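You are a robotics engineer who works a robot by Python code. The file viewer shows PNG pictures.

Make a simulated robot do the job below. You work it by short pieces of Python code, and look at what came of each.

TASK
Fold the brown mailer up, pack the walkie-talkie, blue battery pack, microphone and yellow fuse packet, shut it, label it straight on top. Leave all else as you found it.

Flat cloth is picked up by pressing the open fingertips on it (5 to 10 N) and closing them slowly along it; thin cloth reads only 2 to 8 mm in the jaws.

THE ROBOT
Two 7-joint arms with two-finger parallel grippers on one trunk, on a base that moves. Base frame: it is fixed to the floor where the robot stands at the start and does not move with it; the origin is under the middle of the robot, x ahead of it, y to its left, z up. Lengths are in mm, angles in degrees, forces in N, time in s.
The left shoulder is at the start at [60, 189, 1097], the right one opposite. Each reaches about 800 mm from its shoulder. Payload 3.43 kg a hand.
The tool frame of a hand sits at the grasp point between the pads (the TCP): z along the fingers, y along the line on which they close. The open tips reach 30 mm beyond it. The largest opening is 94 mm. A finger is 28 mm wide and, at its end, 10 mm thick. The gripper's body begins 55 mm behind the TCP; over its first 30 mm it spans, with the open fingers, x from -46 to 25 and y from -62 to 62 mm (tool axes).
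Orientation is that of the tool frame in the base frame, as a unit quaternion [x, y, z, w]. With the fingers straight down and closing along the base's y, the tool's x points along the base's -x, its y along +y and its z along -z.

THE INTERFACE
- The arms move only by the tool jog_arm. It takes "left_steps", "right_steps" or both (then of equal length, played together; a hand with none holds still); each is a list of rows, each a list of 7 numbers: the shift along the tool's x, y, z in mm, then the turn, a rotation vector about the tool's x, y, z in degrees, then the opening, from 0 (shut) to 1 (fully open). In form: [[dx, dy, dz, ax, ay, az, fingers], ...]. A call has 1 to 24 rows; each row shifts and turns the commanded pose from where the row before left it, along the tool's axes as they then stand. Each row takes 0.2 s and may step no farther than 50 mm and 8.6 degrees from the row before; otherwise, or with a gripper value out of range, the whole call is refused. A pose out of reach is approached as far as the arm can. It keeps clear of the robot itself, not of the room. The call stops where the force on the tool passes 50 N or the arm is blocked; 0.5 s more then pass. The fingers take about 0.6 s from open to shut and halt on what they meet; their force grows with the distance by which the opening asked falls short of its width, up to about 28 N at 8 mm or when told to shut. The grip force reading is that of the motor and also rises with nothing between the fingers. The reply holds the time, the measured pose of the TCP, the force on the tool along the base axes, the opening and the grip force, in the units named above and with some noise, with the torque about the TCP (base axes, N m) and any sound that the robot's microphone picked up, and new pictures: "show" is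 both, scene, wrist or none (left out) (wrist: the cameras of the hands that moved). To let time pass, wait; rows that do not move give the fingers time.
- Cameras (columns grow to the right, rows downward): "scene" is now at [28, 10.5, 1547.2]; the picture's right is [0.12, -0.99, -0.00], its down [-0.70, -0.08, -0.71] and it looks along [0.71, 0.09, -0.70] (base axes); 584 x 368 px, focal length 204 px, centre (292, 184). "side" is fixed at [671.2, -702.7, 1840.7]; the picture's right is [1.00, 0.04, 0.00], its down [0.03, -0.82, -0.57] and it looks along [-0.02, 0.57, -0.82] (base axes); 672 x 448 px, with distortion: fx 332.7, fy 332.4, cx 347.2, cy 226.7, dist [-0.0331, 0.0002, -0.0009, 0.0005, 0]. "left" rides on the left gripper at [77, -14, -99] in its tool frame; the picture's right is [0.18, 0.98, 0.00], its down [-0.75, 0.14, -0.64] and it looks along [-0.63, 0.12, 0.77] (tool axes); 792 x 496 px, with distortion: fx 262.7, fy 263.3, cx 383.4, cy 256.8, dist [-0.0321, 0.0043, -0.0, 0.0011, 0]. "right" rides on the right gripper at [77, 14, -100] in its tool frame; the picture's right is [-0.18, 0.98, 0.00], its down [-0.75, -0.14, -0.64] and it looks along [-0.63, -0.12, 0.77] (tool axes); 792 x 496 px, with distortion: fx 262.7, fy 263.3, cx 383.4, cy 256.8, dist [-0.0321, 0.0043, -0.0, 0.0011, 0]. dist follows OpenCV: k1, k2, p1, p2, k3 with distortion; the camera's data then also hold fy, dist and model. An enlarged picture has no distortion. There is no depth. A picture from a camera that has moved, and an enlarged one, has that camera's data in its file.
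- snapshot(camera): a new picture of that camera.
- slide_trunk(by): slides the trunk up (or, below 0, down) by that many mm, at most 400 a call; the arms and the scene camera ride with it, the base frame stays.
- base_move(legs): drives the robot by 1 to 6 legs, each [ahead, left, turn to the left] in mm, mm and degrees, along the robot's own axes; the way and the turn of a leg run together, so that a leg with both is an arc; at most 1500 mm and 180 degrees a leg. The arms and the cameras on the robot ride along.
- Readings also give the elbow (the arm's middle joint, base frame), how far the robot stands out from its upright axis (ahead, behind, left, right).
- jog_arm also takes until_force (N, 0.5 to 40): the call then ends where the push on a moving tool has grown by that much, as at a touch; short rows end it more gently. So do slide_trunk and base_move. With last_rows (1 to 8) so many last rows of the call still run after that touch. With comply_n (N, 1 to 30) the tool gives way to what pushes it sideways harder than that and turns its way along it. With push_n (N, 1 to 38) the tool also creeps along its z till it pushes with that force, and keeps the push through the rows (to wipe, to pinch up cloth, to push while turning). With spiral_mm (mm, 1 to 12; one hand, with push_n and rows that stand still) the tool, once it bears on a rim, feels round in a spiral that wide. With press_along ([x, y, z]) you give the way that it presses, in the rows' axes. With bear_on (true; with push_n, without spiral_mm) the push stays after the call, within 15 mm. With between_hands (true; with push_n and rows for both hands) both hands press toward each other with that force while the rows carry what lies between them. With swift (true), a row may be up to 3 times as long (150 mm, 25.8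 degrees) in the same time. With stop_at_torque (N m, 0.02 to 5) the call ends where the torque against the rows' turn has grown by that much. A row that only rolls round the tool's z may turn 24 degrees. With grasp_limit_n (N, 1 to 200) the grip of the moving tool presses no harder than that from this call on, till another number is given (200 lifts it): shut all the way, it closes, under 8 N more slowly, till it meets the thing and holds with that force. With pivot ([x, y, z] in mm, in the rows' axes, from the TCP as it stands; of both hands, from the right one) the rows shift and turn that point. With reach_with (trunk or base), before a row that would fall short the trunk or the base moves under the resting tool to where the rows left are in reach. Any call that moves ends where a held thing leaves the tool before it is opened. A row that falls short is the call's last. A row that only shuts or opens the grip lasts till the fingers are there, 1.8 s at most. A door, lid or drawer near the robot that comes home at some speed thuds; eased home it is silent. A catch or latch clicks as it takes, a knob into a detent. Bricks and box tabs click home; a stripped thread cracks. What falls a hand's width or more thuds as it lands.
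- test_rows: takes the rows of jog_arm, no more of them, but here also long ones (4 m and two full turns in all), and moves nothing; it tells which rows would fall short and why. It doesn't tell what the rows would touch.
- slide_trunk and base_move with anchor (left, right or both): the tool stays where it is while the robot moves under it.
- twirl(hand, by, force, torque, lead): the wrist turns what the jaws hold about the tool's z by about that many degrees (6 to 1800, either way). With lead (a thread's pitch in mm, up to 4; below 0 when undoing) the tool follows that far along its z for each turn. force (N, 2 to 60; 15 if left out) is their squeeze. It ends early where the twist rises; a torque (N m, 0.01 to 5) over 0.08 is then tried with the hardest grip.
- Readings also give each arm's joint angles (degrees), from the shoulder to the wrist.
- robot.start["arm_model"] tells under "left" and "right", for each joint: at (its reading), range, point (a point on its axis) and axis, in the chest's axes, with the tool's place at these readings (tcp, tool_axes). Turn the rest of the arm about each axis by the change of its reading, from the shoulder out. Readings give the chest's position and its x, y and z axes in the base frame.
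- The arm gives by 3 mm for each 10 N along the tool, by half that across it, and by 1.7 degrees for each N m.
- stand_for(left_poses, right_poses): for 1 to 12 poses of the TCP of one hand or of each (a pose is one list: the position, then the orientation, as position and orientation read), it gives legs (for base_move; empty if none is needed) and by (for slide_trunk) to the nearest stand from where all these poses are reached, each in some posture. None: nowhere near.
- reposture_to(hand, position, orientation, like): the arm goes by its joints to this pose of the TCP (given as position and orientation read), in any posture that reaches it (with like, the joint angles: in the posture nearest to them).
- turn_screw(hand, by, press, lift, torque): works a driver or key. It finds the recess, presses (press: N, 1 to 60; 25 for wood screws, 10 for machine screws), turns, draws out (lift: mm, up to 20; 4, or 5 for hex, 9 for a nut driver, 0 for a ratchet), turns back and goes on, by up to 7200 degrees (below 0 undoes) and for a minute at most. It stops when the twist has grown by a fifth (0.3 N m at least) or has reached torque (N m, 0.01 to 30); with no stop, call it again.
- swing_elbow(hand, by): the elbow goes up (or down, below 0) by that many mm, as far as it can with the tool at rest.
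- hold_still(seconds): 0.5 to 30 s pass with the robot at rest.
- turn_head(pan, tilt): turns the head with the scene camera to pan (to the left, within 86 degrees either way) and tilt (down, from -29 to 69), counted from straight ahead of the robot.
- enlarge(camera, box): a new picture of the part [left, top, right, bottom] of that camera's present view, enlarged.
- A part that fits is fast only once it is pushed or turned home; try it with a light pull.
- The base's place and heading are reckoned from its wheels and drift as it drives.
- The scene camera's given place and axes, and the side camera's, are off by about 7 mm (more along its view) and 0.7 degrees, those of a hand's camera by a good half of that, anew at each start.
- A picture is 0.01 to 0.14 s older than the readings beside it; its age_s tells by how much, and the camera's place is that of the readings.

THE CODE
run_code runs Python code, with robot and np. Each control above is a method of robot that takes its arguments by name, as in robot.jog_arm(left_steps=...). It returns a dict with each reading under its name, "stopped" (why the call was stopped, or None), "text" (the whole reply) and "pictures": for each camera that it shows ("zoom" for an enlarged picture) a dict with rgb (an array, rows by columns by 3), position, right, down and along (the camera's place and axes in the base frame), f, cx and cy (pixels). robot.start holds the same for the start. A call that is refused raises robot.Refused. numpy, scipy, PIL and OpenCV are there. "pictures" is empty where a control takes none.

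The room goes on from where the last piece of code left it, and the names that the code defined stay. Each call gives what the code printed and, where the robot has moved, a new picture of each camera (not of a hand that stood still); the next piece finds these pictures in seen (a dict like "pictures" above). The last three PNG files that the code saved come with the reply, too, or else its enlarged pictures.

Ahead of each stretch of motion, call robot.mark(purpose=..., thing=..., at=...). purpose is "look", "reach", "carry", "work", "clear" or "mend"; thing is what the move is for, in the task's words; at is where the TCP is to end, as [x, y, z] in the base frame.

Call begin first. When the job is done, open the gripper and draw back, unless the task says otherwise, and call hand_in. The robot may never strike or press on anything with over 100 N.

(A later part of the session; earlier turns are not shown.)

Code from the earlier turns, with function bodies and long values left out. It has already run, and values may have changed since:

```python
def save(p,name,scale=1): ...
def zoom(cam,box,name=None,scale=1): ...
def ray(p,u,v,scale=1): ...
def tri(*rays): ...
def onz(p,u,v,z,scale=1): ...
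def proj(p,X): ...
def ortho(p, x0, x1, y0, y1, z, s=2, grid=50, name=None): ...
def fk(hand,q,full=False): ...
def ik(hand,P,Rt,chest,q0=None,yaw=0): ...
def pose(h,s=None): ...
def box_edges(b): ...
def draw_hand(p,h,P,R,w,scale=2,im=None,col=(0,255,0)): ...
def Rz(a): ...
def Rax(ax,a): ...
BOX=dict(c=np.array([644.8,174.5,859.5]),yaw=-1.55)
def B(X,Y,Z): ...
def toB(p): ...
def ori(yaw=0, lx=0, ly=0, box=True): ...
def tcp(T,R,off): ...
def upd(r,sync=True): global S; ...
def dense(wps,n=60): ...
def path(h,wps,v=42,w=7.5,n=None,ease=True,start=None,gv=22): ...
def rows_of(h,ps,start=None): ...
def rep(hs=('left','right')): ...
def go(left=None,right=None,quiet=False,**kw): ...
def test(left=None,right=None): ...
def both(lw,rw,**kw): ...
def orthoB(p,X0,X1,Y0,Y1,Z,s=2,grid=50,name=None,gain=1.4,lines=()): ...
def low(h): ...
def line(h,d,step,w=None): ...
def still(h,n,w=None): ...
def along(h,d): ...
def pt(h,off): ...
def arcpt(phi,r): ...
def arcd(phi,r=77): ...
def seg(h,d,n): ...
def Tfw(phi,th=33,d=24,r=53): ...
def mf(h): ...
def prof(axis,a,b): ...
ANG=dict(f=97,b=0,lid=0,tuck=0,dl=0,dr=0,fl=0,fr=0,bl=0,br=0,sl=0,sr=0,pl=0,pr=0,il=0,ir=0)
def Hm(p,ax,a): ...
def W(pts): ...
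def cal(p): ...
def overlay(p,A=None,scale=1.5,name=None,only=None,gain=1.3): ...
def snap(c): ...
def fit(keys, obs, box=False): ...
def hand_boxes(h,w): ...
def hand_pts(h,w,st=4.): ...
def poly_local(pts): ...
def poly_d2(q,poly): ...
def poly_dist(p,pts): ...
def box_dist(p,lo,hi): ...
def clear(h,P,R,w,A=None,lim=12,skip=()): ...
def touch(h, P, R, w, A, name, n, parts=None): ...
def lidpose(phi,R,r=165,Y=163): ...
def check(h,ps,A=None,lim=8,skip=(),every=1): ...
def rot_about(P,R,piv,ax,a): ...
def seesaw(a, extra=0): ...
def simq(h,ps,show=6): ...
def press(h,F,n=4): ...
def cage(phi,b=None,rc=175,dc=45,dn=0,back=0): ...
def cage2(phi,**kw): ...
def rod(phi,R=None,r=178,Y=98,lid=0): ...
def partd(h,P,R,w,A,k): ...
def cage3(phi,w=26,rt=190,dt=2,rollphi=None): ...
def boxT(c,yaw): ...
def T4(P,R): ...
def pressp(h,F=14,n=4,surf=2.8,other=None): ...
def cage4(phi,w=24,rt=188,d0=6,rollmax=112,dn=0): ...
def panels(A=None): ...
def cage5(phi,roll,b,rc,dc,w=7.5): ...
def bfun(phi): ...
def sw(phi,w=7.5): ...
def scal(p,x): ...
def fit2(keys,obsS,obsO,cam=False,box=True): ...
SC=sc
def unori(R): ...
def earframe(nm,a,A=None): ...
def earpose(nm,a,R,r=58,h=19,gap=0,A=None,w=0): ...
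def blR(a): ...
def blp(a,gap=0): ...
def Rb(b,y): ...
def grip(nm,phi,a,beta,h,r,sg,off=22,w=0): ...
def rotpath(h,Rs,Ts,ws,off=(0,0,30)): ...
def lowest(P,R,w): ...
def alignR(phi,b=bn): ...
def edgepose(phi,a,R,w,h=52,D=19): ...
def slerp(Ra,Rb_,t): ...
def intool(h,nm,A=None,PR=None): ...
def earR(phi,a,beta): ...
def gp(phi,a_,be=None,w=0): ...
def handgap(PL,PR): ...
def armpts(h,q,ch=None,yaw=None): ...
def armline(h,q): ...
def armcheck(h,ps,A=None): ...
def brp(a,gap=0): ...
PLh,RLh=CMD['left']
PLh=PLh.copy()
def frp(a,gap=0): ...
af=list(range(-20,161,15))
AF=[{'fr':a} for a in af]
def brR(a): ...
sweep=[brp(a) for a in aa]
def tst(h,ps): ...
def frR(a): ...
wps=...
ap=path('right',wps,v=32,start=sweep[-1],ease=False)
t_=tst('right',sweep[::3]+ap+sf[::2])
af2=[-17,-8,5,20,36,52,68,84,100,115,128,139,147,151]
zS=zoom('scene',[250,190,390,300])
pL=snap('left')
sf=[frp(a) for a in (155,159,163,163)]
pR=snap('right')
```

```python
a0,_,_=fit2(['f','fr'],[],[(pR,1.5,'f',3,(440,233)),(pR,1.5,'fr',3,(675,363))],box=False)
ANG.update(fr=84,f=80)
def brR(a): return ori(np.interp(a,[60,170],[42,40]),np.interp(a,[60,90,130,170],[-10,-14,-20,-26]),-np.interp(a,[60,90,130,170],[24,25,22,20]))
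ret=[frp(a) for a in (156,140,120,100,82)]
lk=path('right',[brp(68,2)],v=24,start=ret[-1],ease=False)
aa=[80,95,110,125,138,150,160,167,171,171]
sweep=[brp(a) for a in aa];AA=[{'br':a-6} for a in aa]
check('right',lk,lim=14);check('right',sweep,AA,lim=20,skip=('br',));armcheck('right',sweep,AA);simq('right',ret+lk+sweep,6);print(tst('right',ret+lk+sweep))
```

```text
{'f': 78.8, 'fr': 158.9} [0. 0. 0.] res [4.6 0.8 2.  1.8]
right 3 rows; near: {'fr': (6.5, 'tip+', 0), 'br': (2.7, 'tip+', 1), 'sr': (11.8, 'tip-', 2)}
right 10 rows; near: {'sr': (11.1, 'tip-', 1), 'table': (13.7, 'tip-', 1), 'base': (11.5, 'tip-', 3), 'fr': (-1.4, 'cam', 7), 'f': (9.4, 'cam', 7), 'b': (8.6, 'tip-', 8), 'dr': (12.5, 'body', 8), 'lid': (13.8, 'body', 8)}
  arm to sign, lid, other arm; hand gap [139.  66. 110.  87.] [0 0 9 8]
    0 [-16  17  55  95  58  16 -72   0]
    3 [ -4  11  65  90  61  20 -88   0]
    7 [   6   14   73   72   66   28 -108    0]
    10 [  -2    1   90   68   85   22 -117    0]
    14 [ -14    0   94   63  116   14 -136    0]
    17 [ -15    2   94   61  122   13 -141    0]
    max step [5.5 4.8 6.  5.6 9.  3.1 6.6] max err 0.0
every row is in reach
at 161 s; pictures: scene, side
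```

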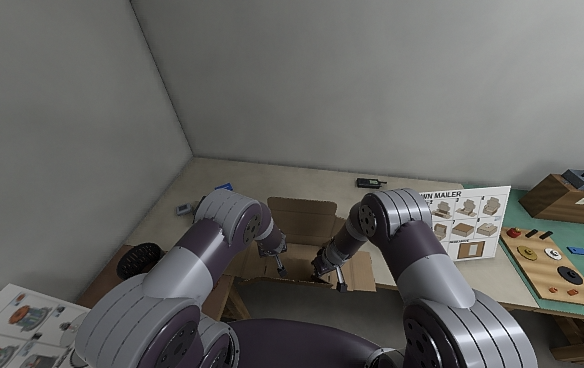

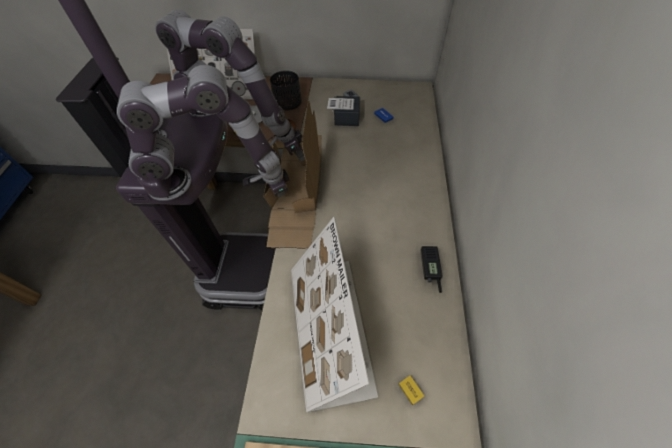

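```python
def brp(a,gap=0): return earpose('br',a,brR(a),r=59,h=40,gap=gap)
lk=path('right',[brp(68,2)],v=24,start=ret[-1],ease=False)
sweep=[brp(a) for a in aa]
check('right',lk,lim=14);check('right',sweep,AA,lim=20,skip=('br',))
def sideframe(sd,A):
    p=panels(A)['i'+sd];o=(p[0]+p[1])/2;e=(p[2]+p[11])/2-o;e/=np.linalg.norm(e);s=1 if sd=='l' else -1
    return o,e,s*np.cross([1,0,0],e)   # n: the inner face's normal, the way it is pushed
def sidepose(h,sd,th,psi,X,s,R,w=0,gap=0,parts=('tip','fin','root'),off=(0,0,30)):
    A={'s'+sd:th,'p'+sd:psi/2,'i'+sd:psi/2};o,e,n=sideframe(sd,A);T=o+s*e+[X,0,0]-n*12
    P=tcp(B(*T),R,off);P=touch(h,P,R,w,A,['i'+sd],n,parts)
    return P-Rz(BOX['yaw'])@n*gap,R,w
print(sideframe('r',{'sr':0}),sideframe('r',{'sr':90}))
def liftR(t): return ori(np.interp(t,[0,45,90],[8,6,0]),np.interp(t,[0,30,60,90],[-34,-34,-20,-6]),-np.interp(t,[0,30,60,90],[26,26,24,9]))
def liftp(t,gap=0): return sidepose('right','r',t,0,np.interp(t,[0,22,35,50,65,80],[-68,-68,-62,-42,-15,2]),np.interp(t,[0,45,90],[38,48,58]),liftR(t),gap=gap)
for t in(0,10,22,35,50,65,80,90):
    p=liftp(t);print(t,toB(p[0]+30*p[1][:,2]),clear('right',*p,{'sr':t,'b':92 if t<55 else 88,'br':88},lim=14))
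```

```text
right 3 rows; near: {'fr': (7.1, 'tip+', 0), 'br': (2.7, 'tip+', 1)}
right 10 rows; near: {'fr': (2.2, 'fin+', 2), 'b': (8.6, 'tip-', 8), 'dr': (11.7, 'body', 8), 'f': (15.8, 'cam', 7), 'lid': (13.1, 'body', 8)}
(array([   0. , -214.7,    1.4]), array([ 0., -1.,  0.]), array([-0., -0.,  1.])) (array([   0. , -128.6,   87.5]), array([0., 0., 1.]), array([-0.,  1., -0.]))
0 [ -68.  -252.7  -38.3] {'ir': (0.0, 'fin+')}
10 [ -68.  -259.8  -15. ] {'ir': (-0.0, 'fin+')}
22 [ -68.  -261.4   17. ] {'ir': (-1.0, 'fin+')}
35 [ -62.  -257.    47.9] {'ir': (-0.0, 'fin+')}
50 [ -42.  -234.8   88.8] {'ir': (-0.1, 'fin+')}
65 [ -15.  -203.   119.6] {'ir': (-0.0, 'fin+')}
80 [   2.  -166.7  138.7] {'ir': (0.0, 'fin+')}
90 [   2.  -140.1  145.5] {'ir': (0.0, 'tip+')}
at 161 s; pictures: none, as the robot has not moved
```

```python
ps=ret+lk+sweep
robot.mark(purpose='work',thing='brown mailer: back right ear',at=[float(x) for x in sweep[-1][0]])
r=go(right=ps,left=[(PLh+[0,0,np.interp(i,[3,7],[-1,7])],RLh,0) for i in range(len(ps))],quiet=True);rep()
ANG.update(br=165)
pR=snap('right');overlay(pR,name='a.png');pL=snap('left');overlay(pL,name='b.png');zS=zoom('scene',[250,190,390,300]);overlay(scal(zS,SC),name='c.png',scale=2)
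```

```text
left tcp [446.8 267.4 930. ] tipsB [ 14.5 104.4  42. ] err [ 0.   0.1 -0.2] [ 0.2 -0.1 -0.2] F [1.0, 1.9, 0.1] T [0.04, 0.02, 0.06] w 1.9 g 28.4 q [-17   3  73  87  93 -12 -57]
right tcp [485.1  86.6 925.5] tipsB [ 54.7 -70.9  40.4] err [-0.2 -0.8 -0.4] [-0.  -0.  -0.1] F [-1.7, -1.0, 0.5] T [-0.02, -0.01, -0.03] w 0.1 g 21.4 q [ -15   -4   95   63  115   12 -134]
t 165.3 stopped: None {"left joints allow a turn about the tool's z of": [170.0, -270.0], "right joints allow a turn about the tool's z of": [350.0, -40.0], 'stops so far': '2, the hardest at 67 N'}
at 165 s; pictures: scene, right, side, a.png, b.png, c.png
```

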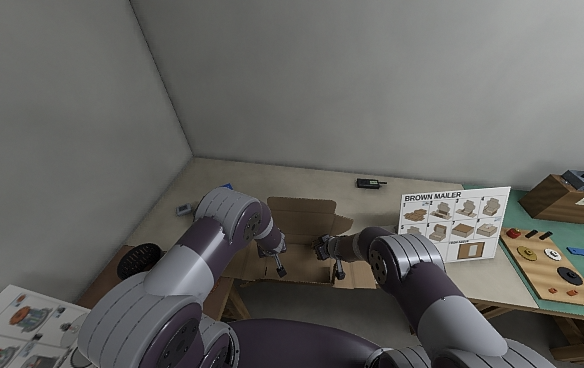

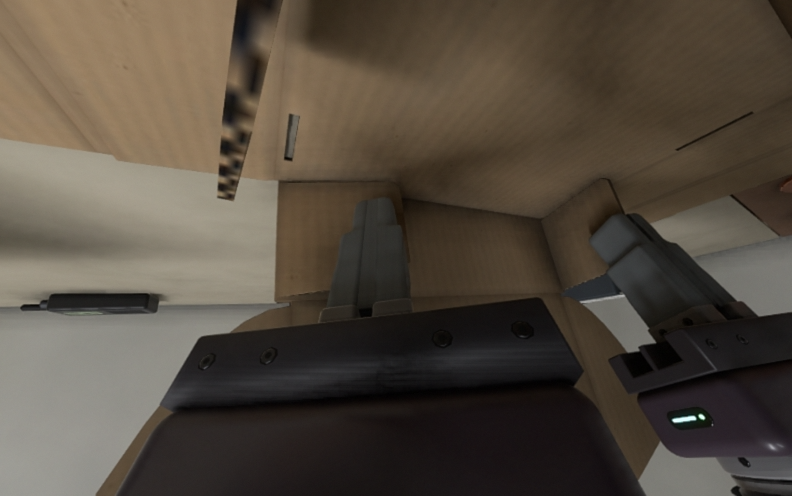

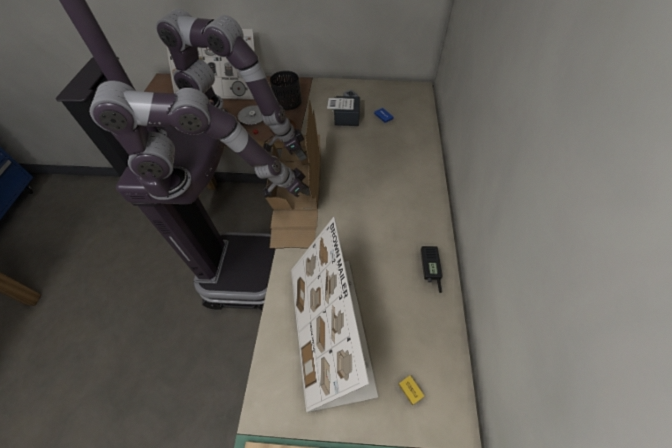

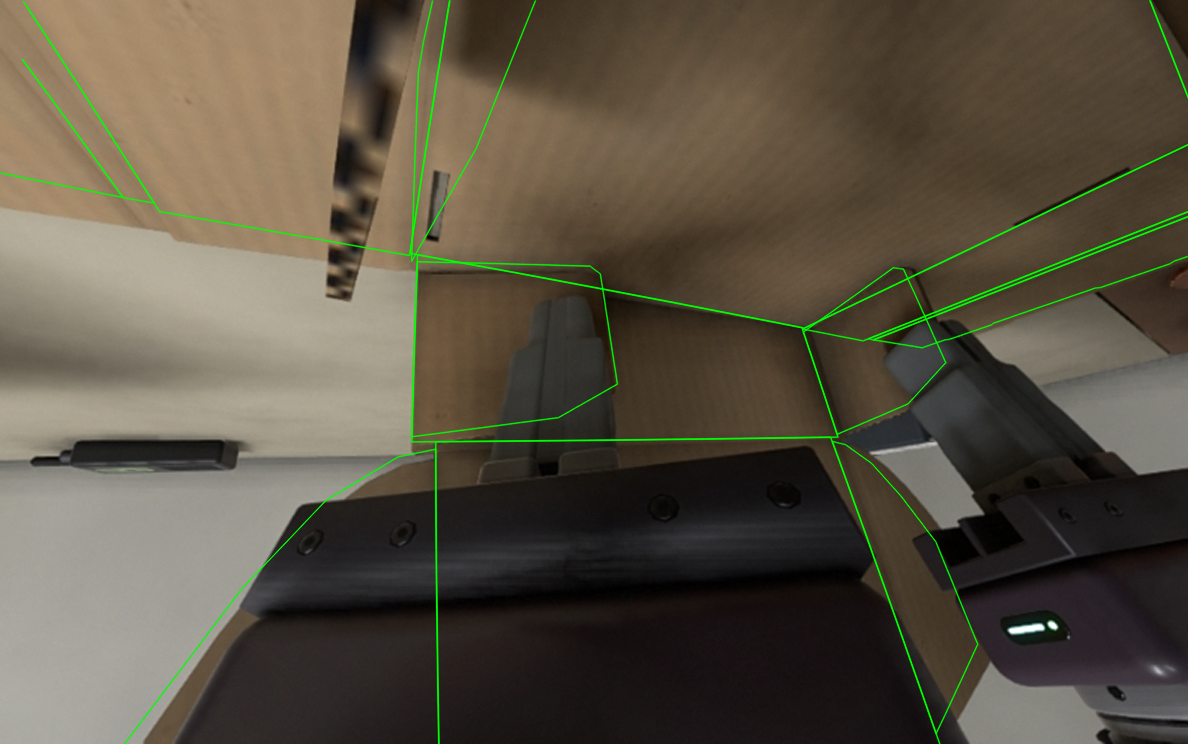

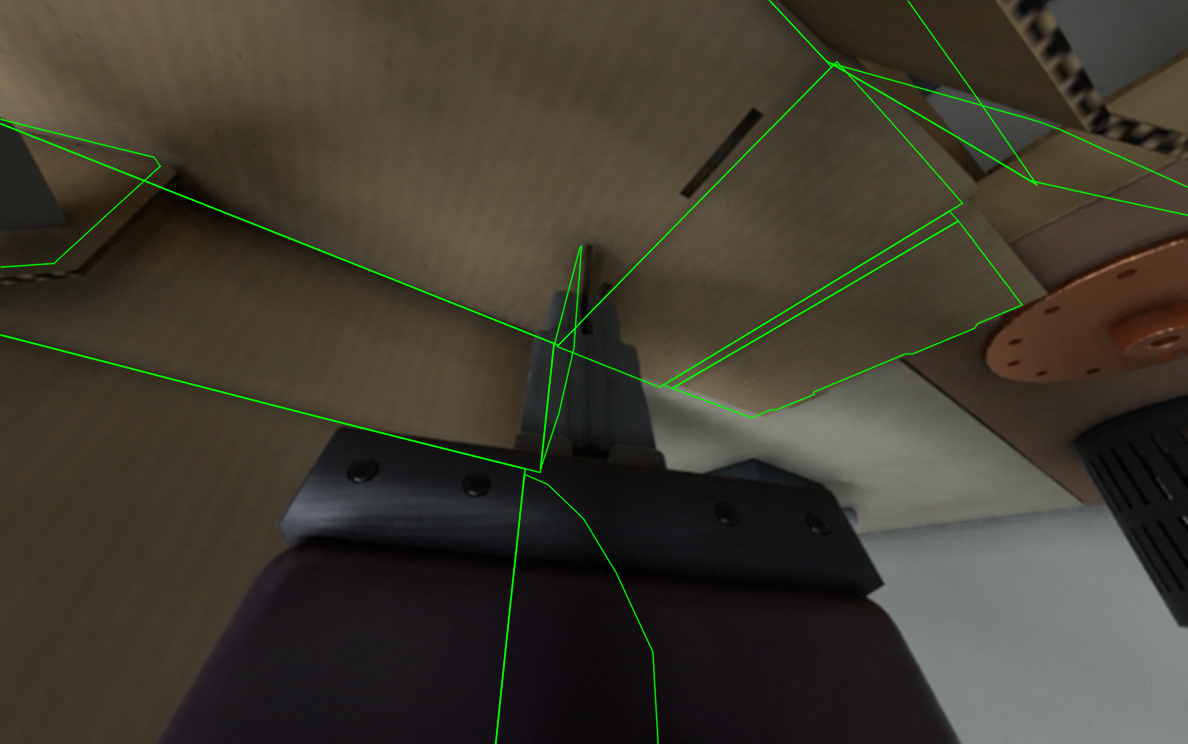

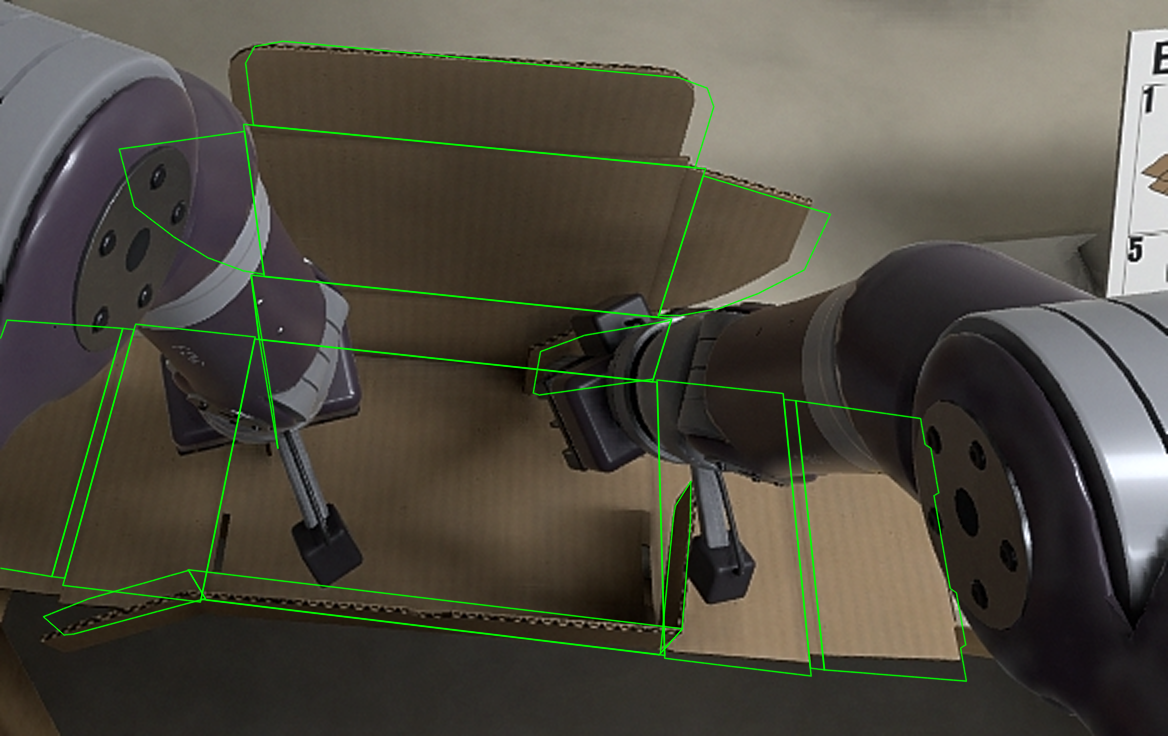

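```python
obsS=[(zS,2,n,i,uv) for n,i,uv in [('ir',11,(959,661)),('sr',3,(808,661)),('f',2,(195,592)),('f',3,(678,630)),('fl',3,(42,637)),('fr',3,(694,483)),('dr',5,(812,202)),('lid',3,(685,157))]]
obsO=[(pR,1.5,n,i,uv) for n,i,uv in [('sr',2,(175,240)),('sr',1,(415,271)),('fr',3,(338,299))]]+[(pL,1.5,n,i,uv) for n,i,uv in [('il',11,(1040,301)),('sl',3,(977,188)),('il',2,(760,418)),('br',4,(178,174)),('f',2,(1095,133))]]
a,nb,_=fit2(['b','lid','br','f','fr','fl'],obsS,obsO);print(nb)
ANG.update(a);BOX.update(nb);BOX['c']=BOX['c']+[1,-2,0]
E1=toB([402.6,-100,860]);print(E1)
zE=zoom('side',[255,200,335,260]);overlay(zE,name='a.png')
orthoB(scal(zS,SC),-120,40,-340,-120,0,s=4,grid=20,name='b.png');
```

```text
{'b': 102.4, 'lid': -15.1, 'br': 165.6, 'f': 75.1, 'fr': 79.1, 'fl': -21.1} [2.3 1.9 1.7] res [ 2.3 -0.8  1.2 -1.  -4.7 -3.4  3.2  0.3  0.6 -0.1  4.6 -2.1  4.2  0.2  5.5 -1.4  5.4 -5.1  1.9 -2.7  4.1 -2.4 -0.7 -2.9 -1.7  3.4  1.4 -1.7  1.7 -0.7  1.9
 -0.2]
{'c': array([445.2, 168.3, 859.8]), 'yaw': np.float64(2.150227852176685)}
[ -53.5 -264.5    0.2]
at 165 s; pictures: a.png, b.png
```

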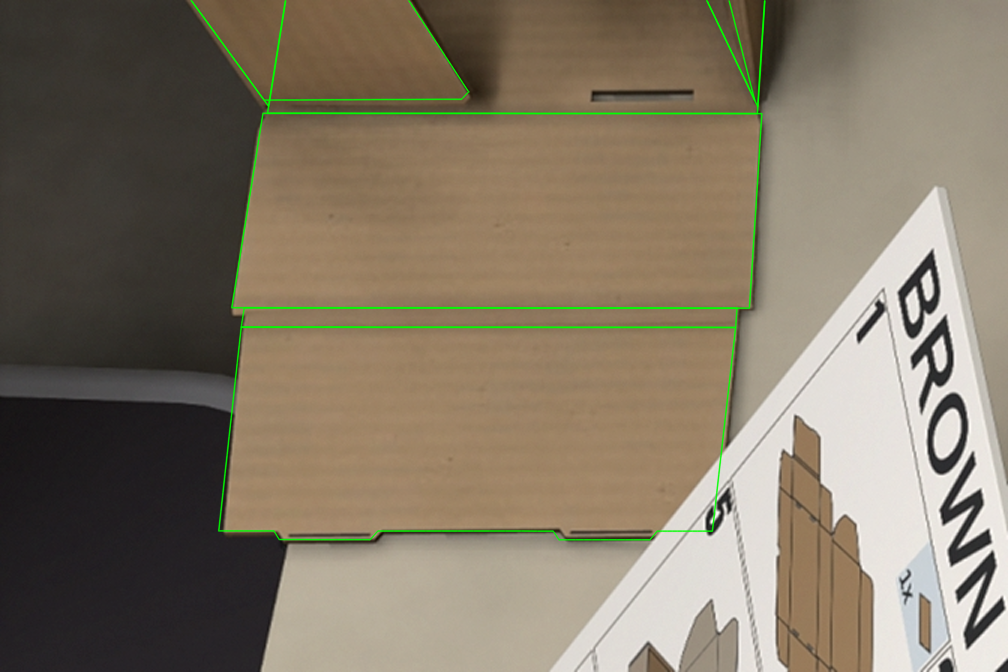

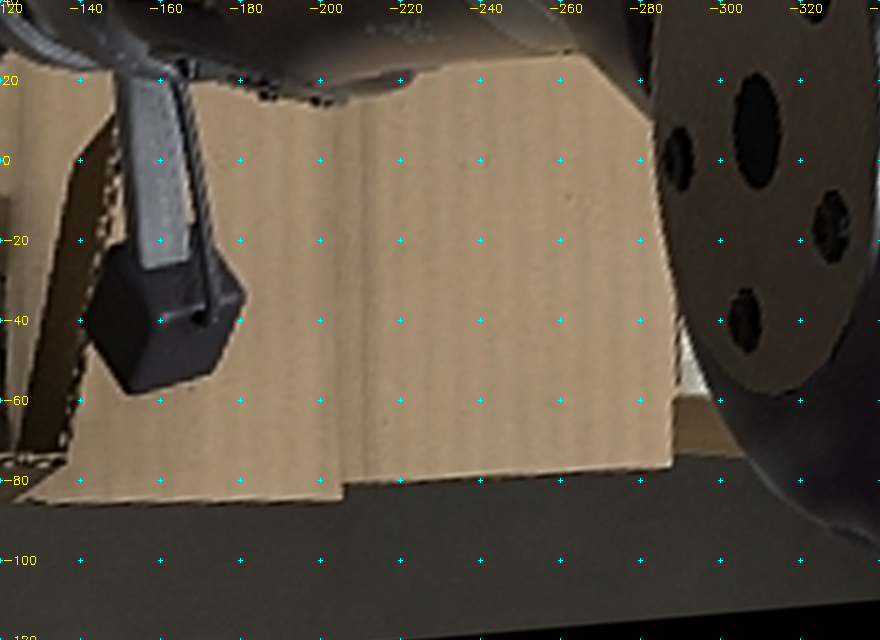

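```python
ANG.update(b=91.3,lid=1.5,br=87,fr=80,f=75.5)
def liftR(t): return ori(np.interp(t,[0,45,90],[10,6,0]),np.interp(t,[0,30,60,90],[-33,-33,-20,-6]),-np.interp(t,[0,30,60,90],[27,27,24,9]))
def liftp(t,gap=0): return sidepose('right','r',t,0,np.interp(t,[0,17,32,50,65,80],[-73,-73,-64,-42,-15,2]),np.interp(t,[0,45,90],[40,48,58]),liftR(t),gap=gap)
BOXn=dict(BOX)
back=[brp(a) for a in (160,143,124,104,86)]
Pg,Rg,_=liftp(0,4);print(toB(Pg+30*Rg[:,2]))
ap=path('right',[(tcp(B(0,-175,42),ori(34,-17,-26),(0,0,30)),ori(34,-17,-26),0),(Pg-75*Rg[:,2]+[12,0,0],ori(16,-29,-27),0),(Pg-40*Rg[:,2],Rg,0),(Pg,Rg,0)],v=30,start=back[-1],ease=False)
ap=ap[:-1]+[(0.35*ap[-2][0]+0.65*Pg,Rg,0),(Pg,Rg,0)]
check('right',ap,lim=14);armcheck('right',ap)
tt=[0,5,11,18,25,32,39,46,53,60,67,74,80,85,88];lf=[liftp(t) for t in tt]
check('right',lf,[{'sr':t} for t in tt],lim=14,skip=('ir',));simq('right',back+ap+lf,8);print(tst('right',back[::2]+ap+lf[::2]))
```

```text
[ -73.  -254.7  -35.6]
right 10 rows; near: {'ir': (1.5, 'fin+', 9)}
  arm to sign, lid, other arm; hand gap [151. 109. 233. 191.] [0 0 0 0]
right 15 rows; near: {}
    0 [ -13    0   89   67  110   15 -132    0]
    4 [   4   15   66   82   78   26 -119    0]
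    8 [  29    1   85   86   90   34 -138    0]
    12 [  46   10   94   78   98   42 -150    0]
    17 [  42   10   91   81  102   42 -148    0]
    21 [  35    0   77   97   97   37 -132    0]
    25 [ 12   6  44 112  78  24 -89   0]
    29 [ -6  22  12 121  30  19 -24   0]
    max step [ 8.5  6.  11.8  5.6 14.5  4.9 19.5] max err 0.0
every row is in reach
at 165 s; pictures: scene, side
```

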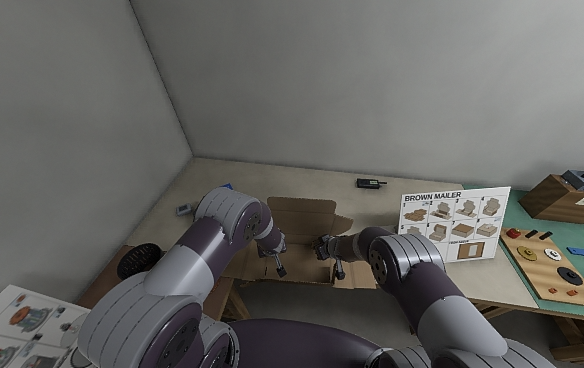

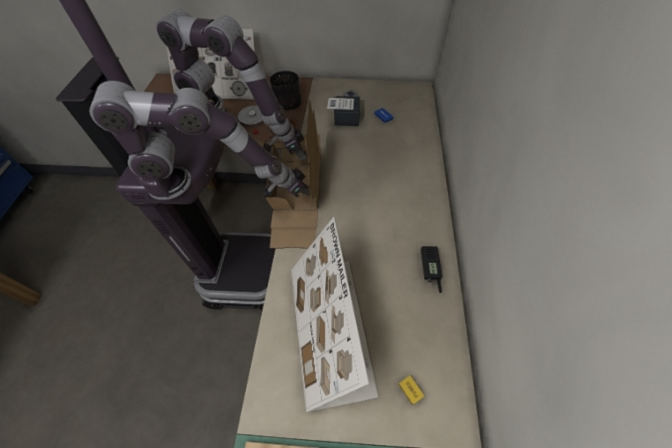

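```python
ps=back+ap[:-2]
robot.mark(purpose='reach',thing='brown mailer: right side wall',at=[float(x) for x in Pg])
r=go(right=ps,left=[(PLh+[0,0,np.interp(i,[8,12],[7,-1])],RLh,0) for i in range(len(ps))],quiet=True);rep()
pR=snap('right');overlay(pR,name='a.png');zE=zoom('side',[235,170,345,260]);overlay(zE,name='b.png');zS=zoom('scene',[250,190,390,300]);overlay(scal(zS,SC),name='c.png',scale=2)
```

```text
left tcp [446.8 266.8 928.2] tipsB [ 14.5 103.6  40.3] err [ 0.  -0.5  6. ] [ 0.3 -0.7  0.2] F [-2.1, 2.9, 17.0] T [0.1, -0.1, 0.21] w 1.9 g 28.0 q [-17   2  75  86  92 -12 -56]
right tcp [ 352.6 -114.6  866.7] tipsB [ -87.6 -265.7  -15.4] err [ 1.3  0.2 -1.9] [ 0.1 -0.2 -0.1] F [0.1, 0.6, -0.9] T [-0.04, 0.01, 0.02] w 0.1 g 22.1 q [  46    9   96   76   98   42 -149]
t 168.9 stopped: None {"left joints allow a turn about the tool's z of": [170.0, -270.0], "right joints allow a turn about the tool's z of": [360.0, -20.0], 'stops so far': '2, the hardest at 67 N'}
at 169 s; pictures: scene, right, side, a.png, b.png, c.png
```

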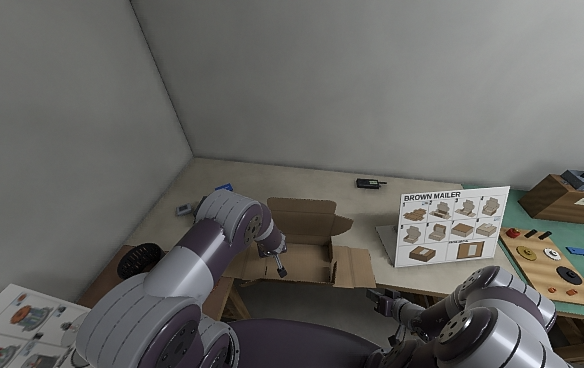

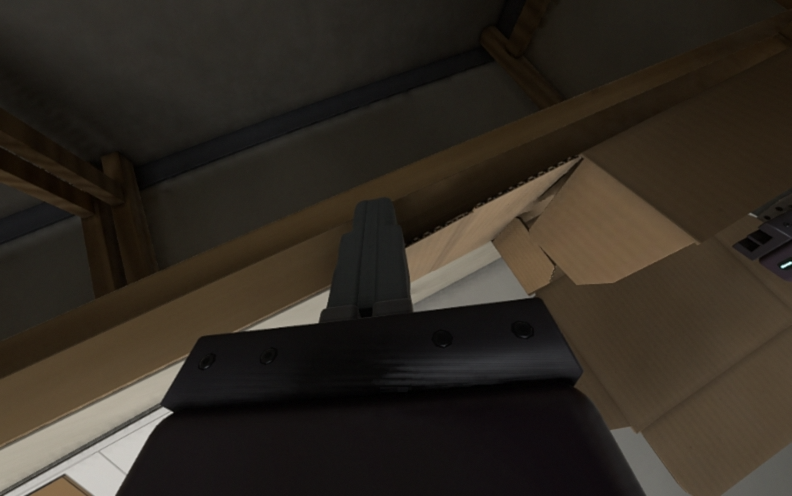

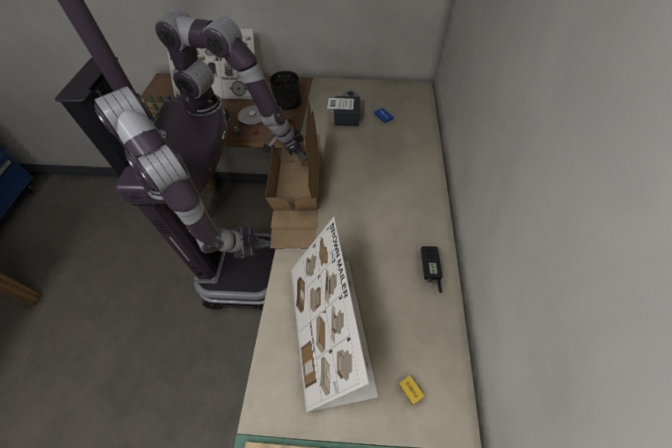

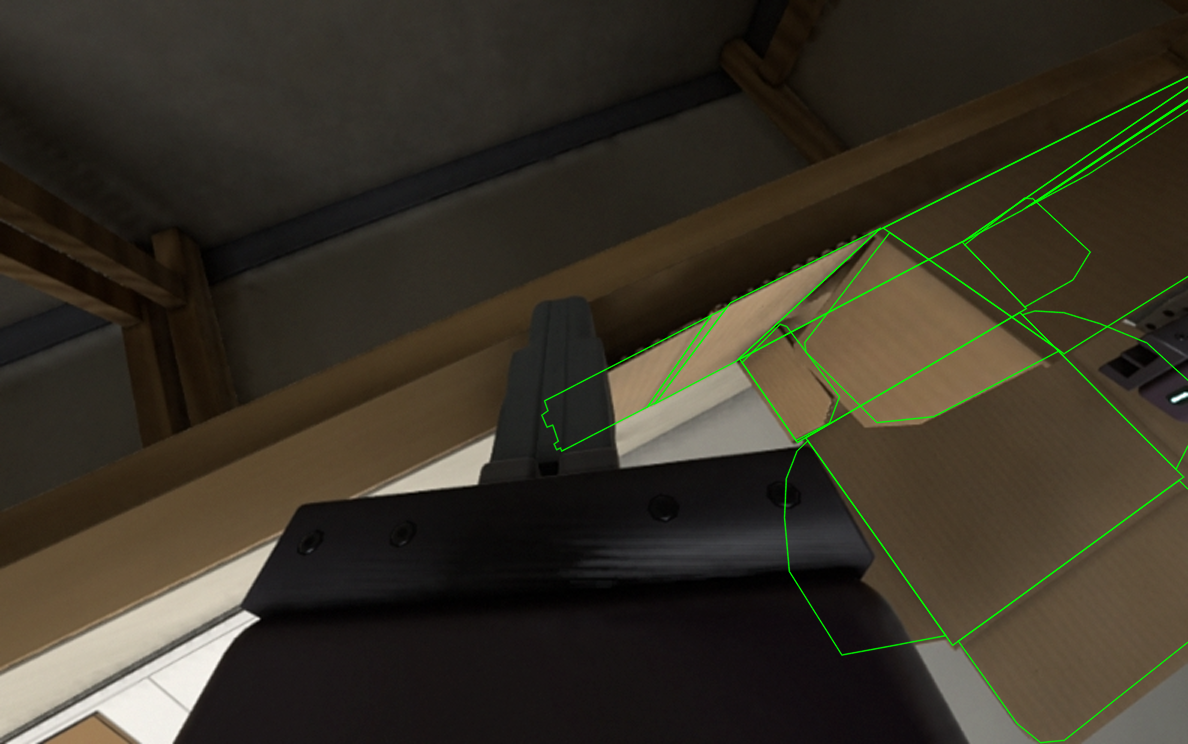

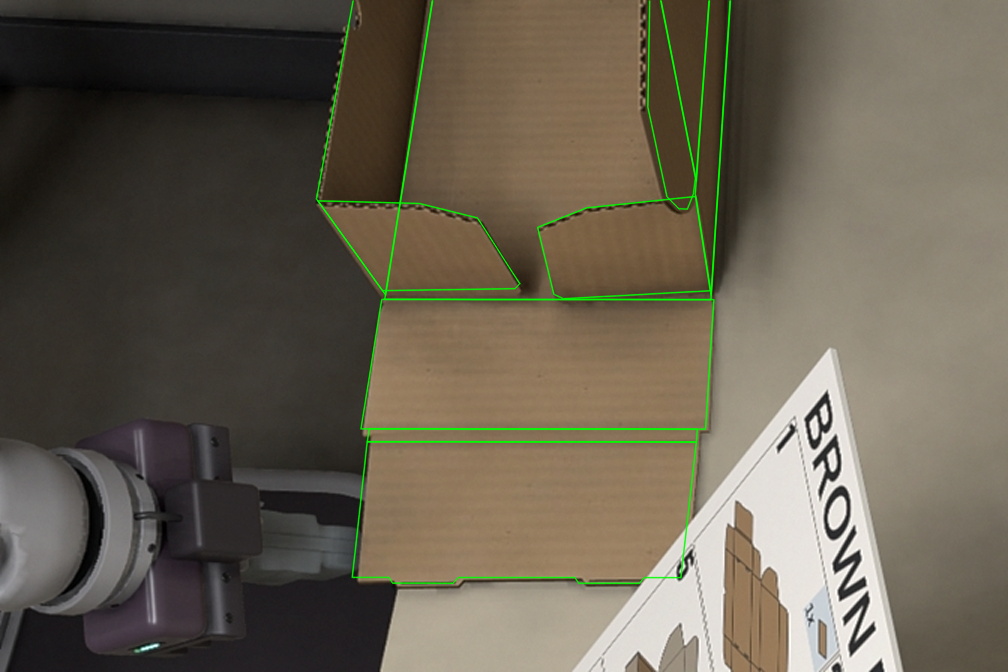

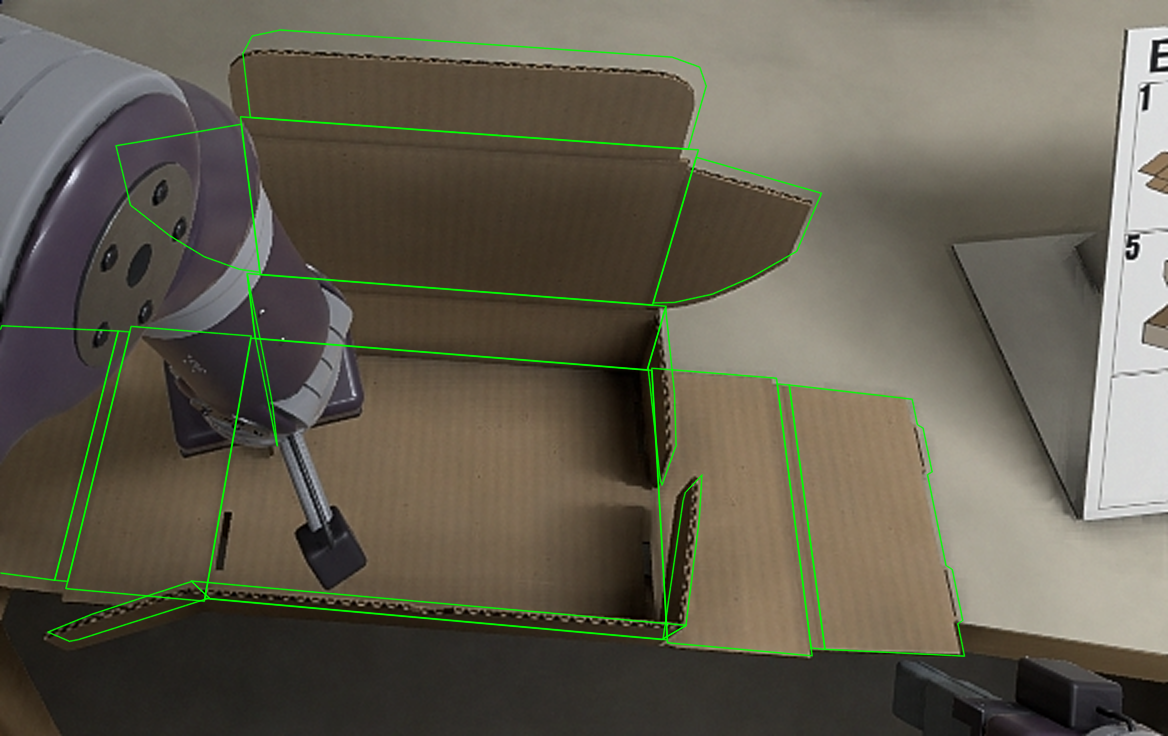

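```python
robot.mark(purpose='work',thing='brown mailer: right side wall',at=[float(x) for x in lf[7][0]])
r=go(right=ap[-2:]+lf[1:8],quiet=True);rep()
ANG.update(sr=46)
pR=snap('right');overlay(pR,name='a.png');zE=zoom('side',[235,150,355,260]);overlay(zE,name='b.png');zS=zoom('scene',[250,190,390,300]);overlay(scal(zS,SC),name='c.png',scale=2)
```

```text
left tcp [445.7 266.6 929.3] tipsB [ 13.4 103.6  41.4] err [-1.1 -0.7  7.1] [ 0.5 -0.7  0.3] F [-1.8, 4.8, 16.3] T [0.12, -0.14, 0.32] w 1.9 g 28.0 q [-17   3  76  85  92 -12 -55]
right tcp [393.9 -90.9 962.7] tipsB [ -48.6 -243.6   78.6] err [-1.7 -1.8 -0.3] [-0.1 -0.1 -0.3] F [-2.7, -0.9, -1.2] T [0.0, 0.03, 0.02] w 0.1 g 21.9 q [  31    0   70  102   95   34 -125]
t 171.2 stopped: None {"right joints allow a turn about the tool's z of": [320.0, -60.0], 'stops so far': '2, the hardest at 67 N'}
at 171 s; pictures: scene, right, side, a.png, b.png, c.png
```

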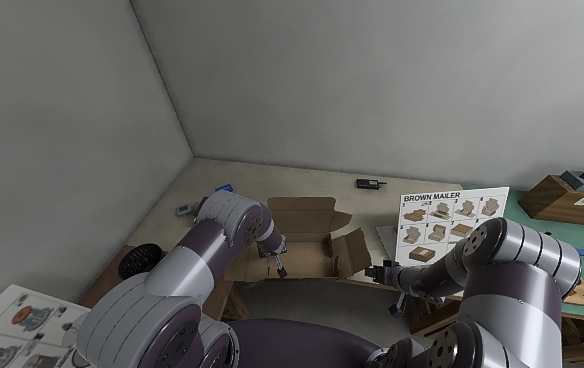

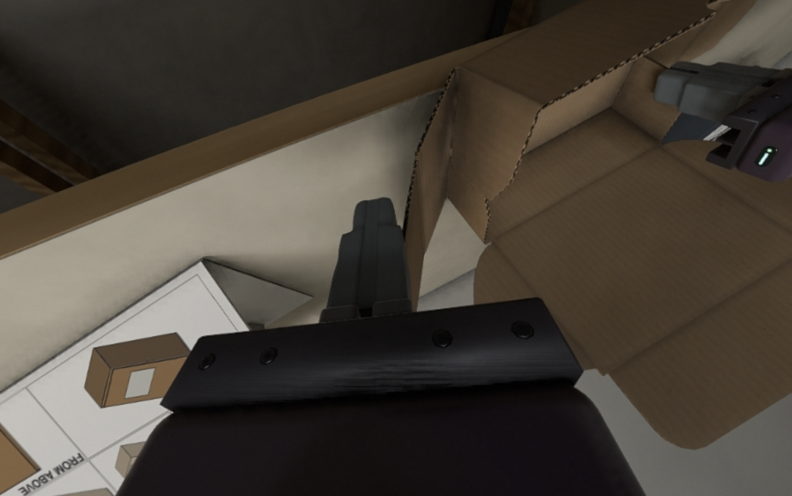

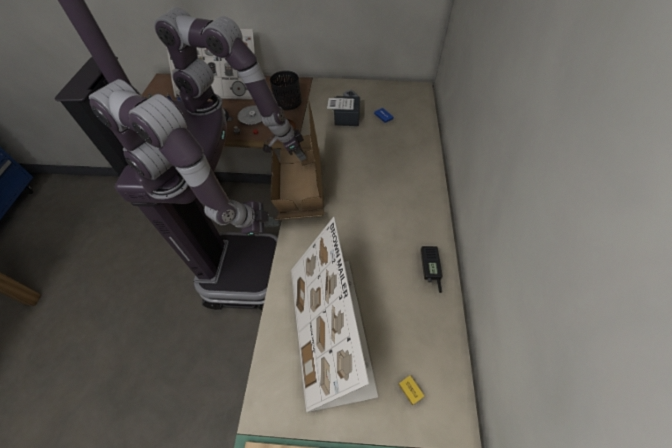

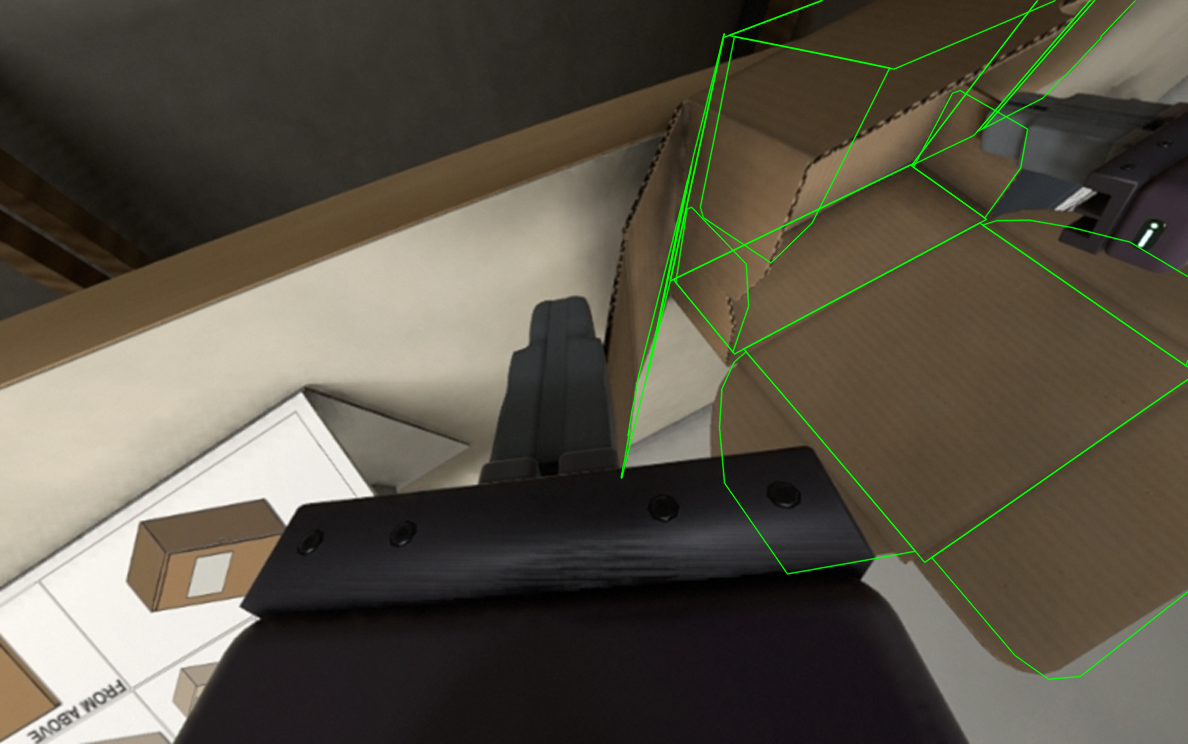

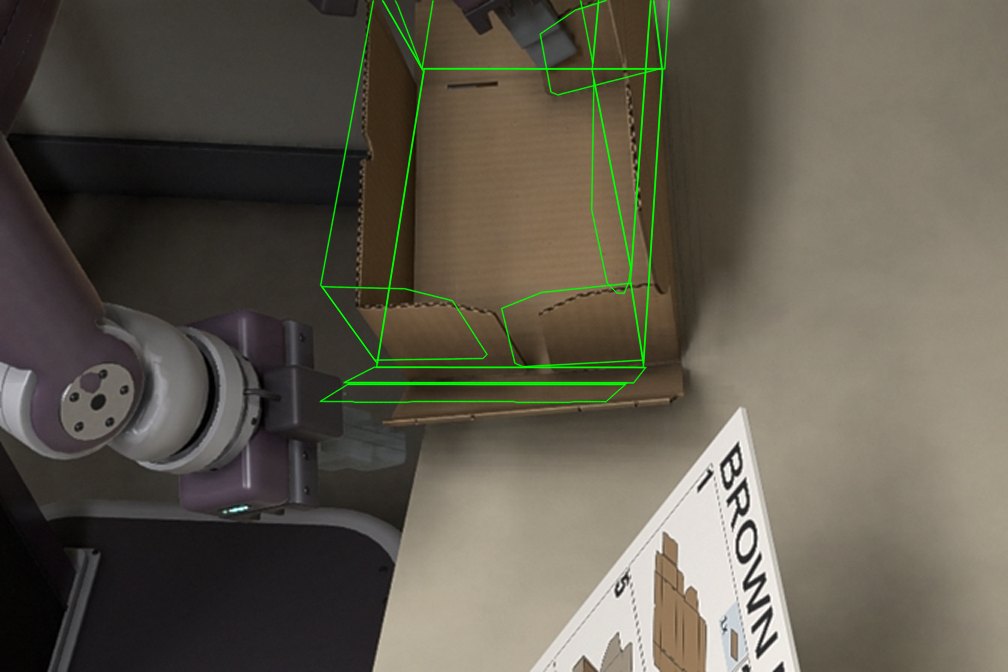

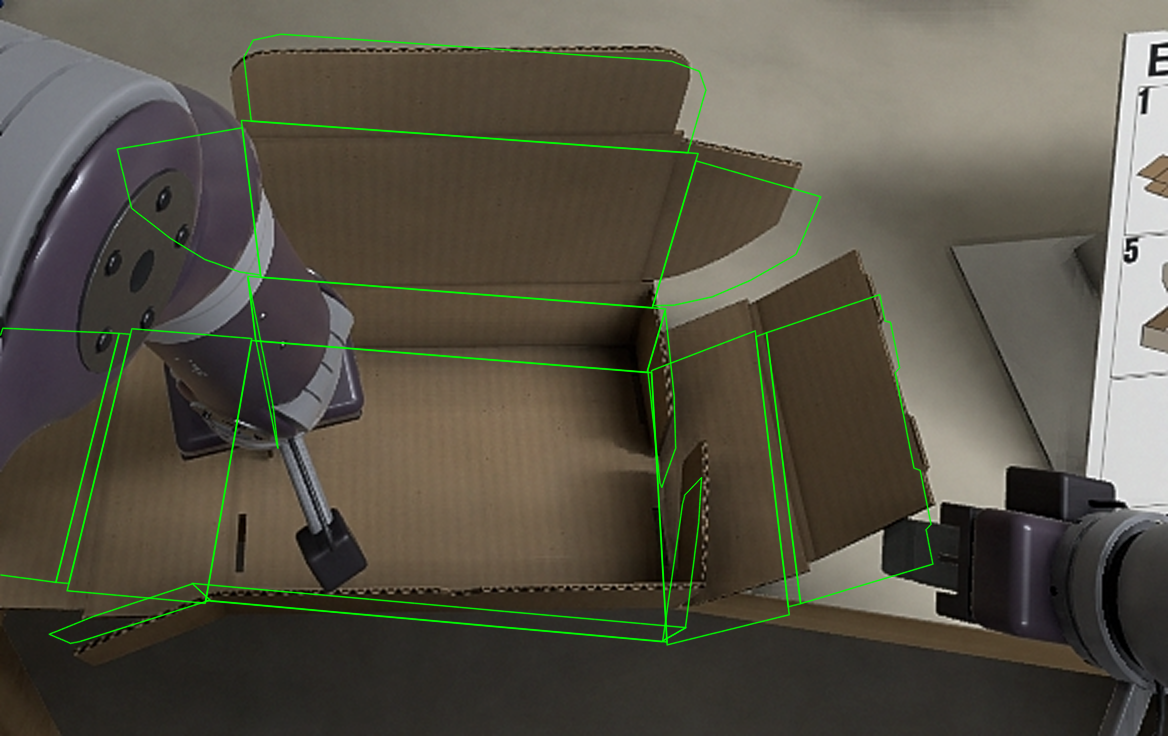

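```python
pL=snap('left')
obsS=[(zS,2,n,i,uv) for n,i,uv in [('ir',2,(860,251)),('ir',11,(934,505)),('sr',2,(748,299)),('sr',3,(808,571)),('f',3,(705,585)),('f',2,(208,597)),('fl',3,(75,653)),('fr',3,(705,440)),('dr',5,(801,164)),('lid',3,(682,131)),('b',3,(656,281)),('sl',3,(85,615))]]
obsO=[(zE,1.5,n,i,uv) for n,i,uv in [('f',3,(357,306)),('fr',3,(494,313)),('br',3,(541,315)),('ir',11,(384,424)),('ir',2,(672,400))]]+[(pR,1.5,n,i,uv) for n,i,uv in [('base',0,(683,103)),('f',3,(808,160)),('sr',3,(622,232))]]
a,nb,_=fit2(['b','lid','br','f','fr','fl','sr','pr'],obsS,obsO);print(nb)
ANG.update(a);BOX.update(nb)
print(intool('right','ir').round(1)[[1,0,11,10,9,8,7]]);print(clear('right',*pose('right'),0,lim=15),pt('right',(0,0,30)))
overlay(pR,name='a.png');overlay(pL,name='b.png');zF=zoom('scene',[345,245,385,285],'c.png',1.5)
```

```text
{'b': 92.7, 'lid': 1.9, 'br': 85.5, 'f': 76.1, 'fr': 78.9, 'fl': -18.2, 'sr': 35.8, 'pr': 16.5} [ 8.5 -2.7  6.2] res [-0.3 -2.6  3.4 -3.3  1.2 -0.3  4.4 -2.1  1.7 -2.   6.1 -2.2 -0.2  0.   2.  -2.3  1.7 -1.3  2.2  0.3 -1.9 -1.1 -0.7  1.6  0.4 -2.4 -0.3 -2.2 -2.   0.3  0.6
  0.1 -0.4 -0.4  4.8 -0.8  7.5 -2.8  0.9 -3.3]
{'c': array([454.7, 163.6, 859.8]), 'yaw': np.float64(8.399923511595736)}
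[[-123.8   25.6  140.3]
 [  14.7   23.6   64.3]
 [ -23.4    4.     1.6]
 [ -38.3    4.2    9.8]
 [ -41.5    3.4    8.1]
 [ -66.1    3.8   21.6]
 [ -66.4    4.6   25.1]]
{'ir': (-1.2, 'tip+')} [ -82.9 -232.9   78.6]
at 171 s; pictures: a.png, b.png, c.png
```

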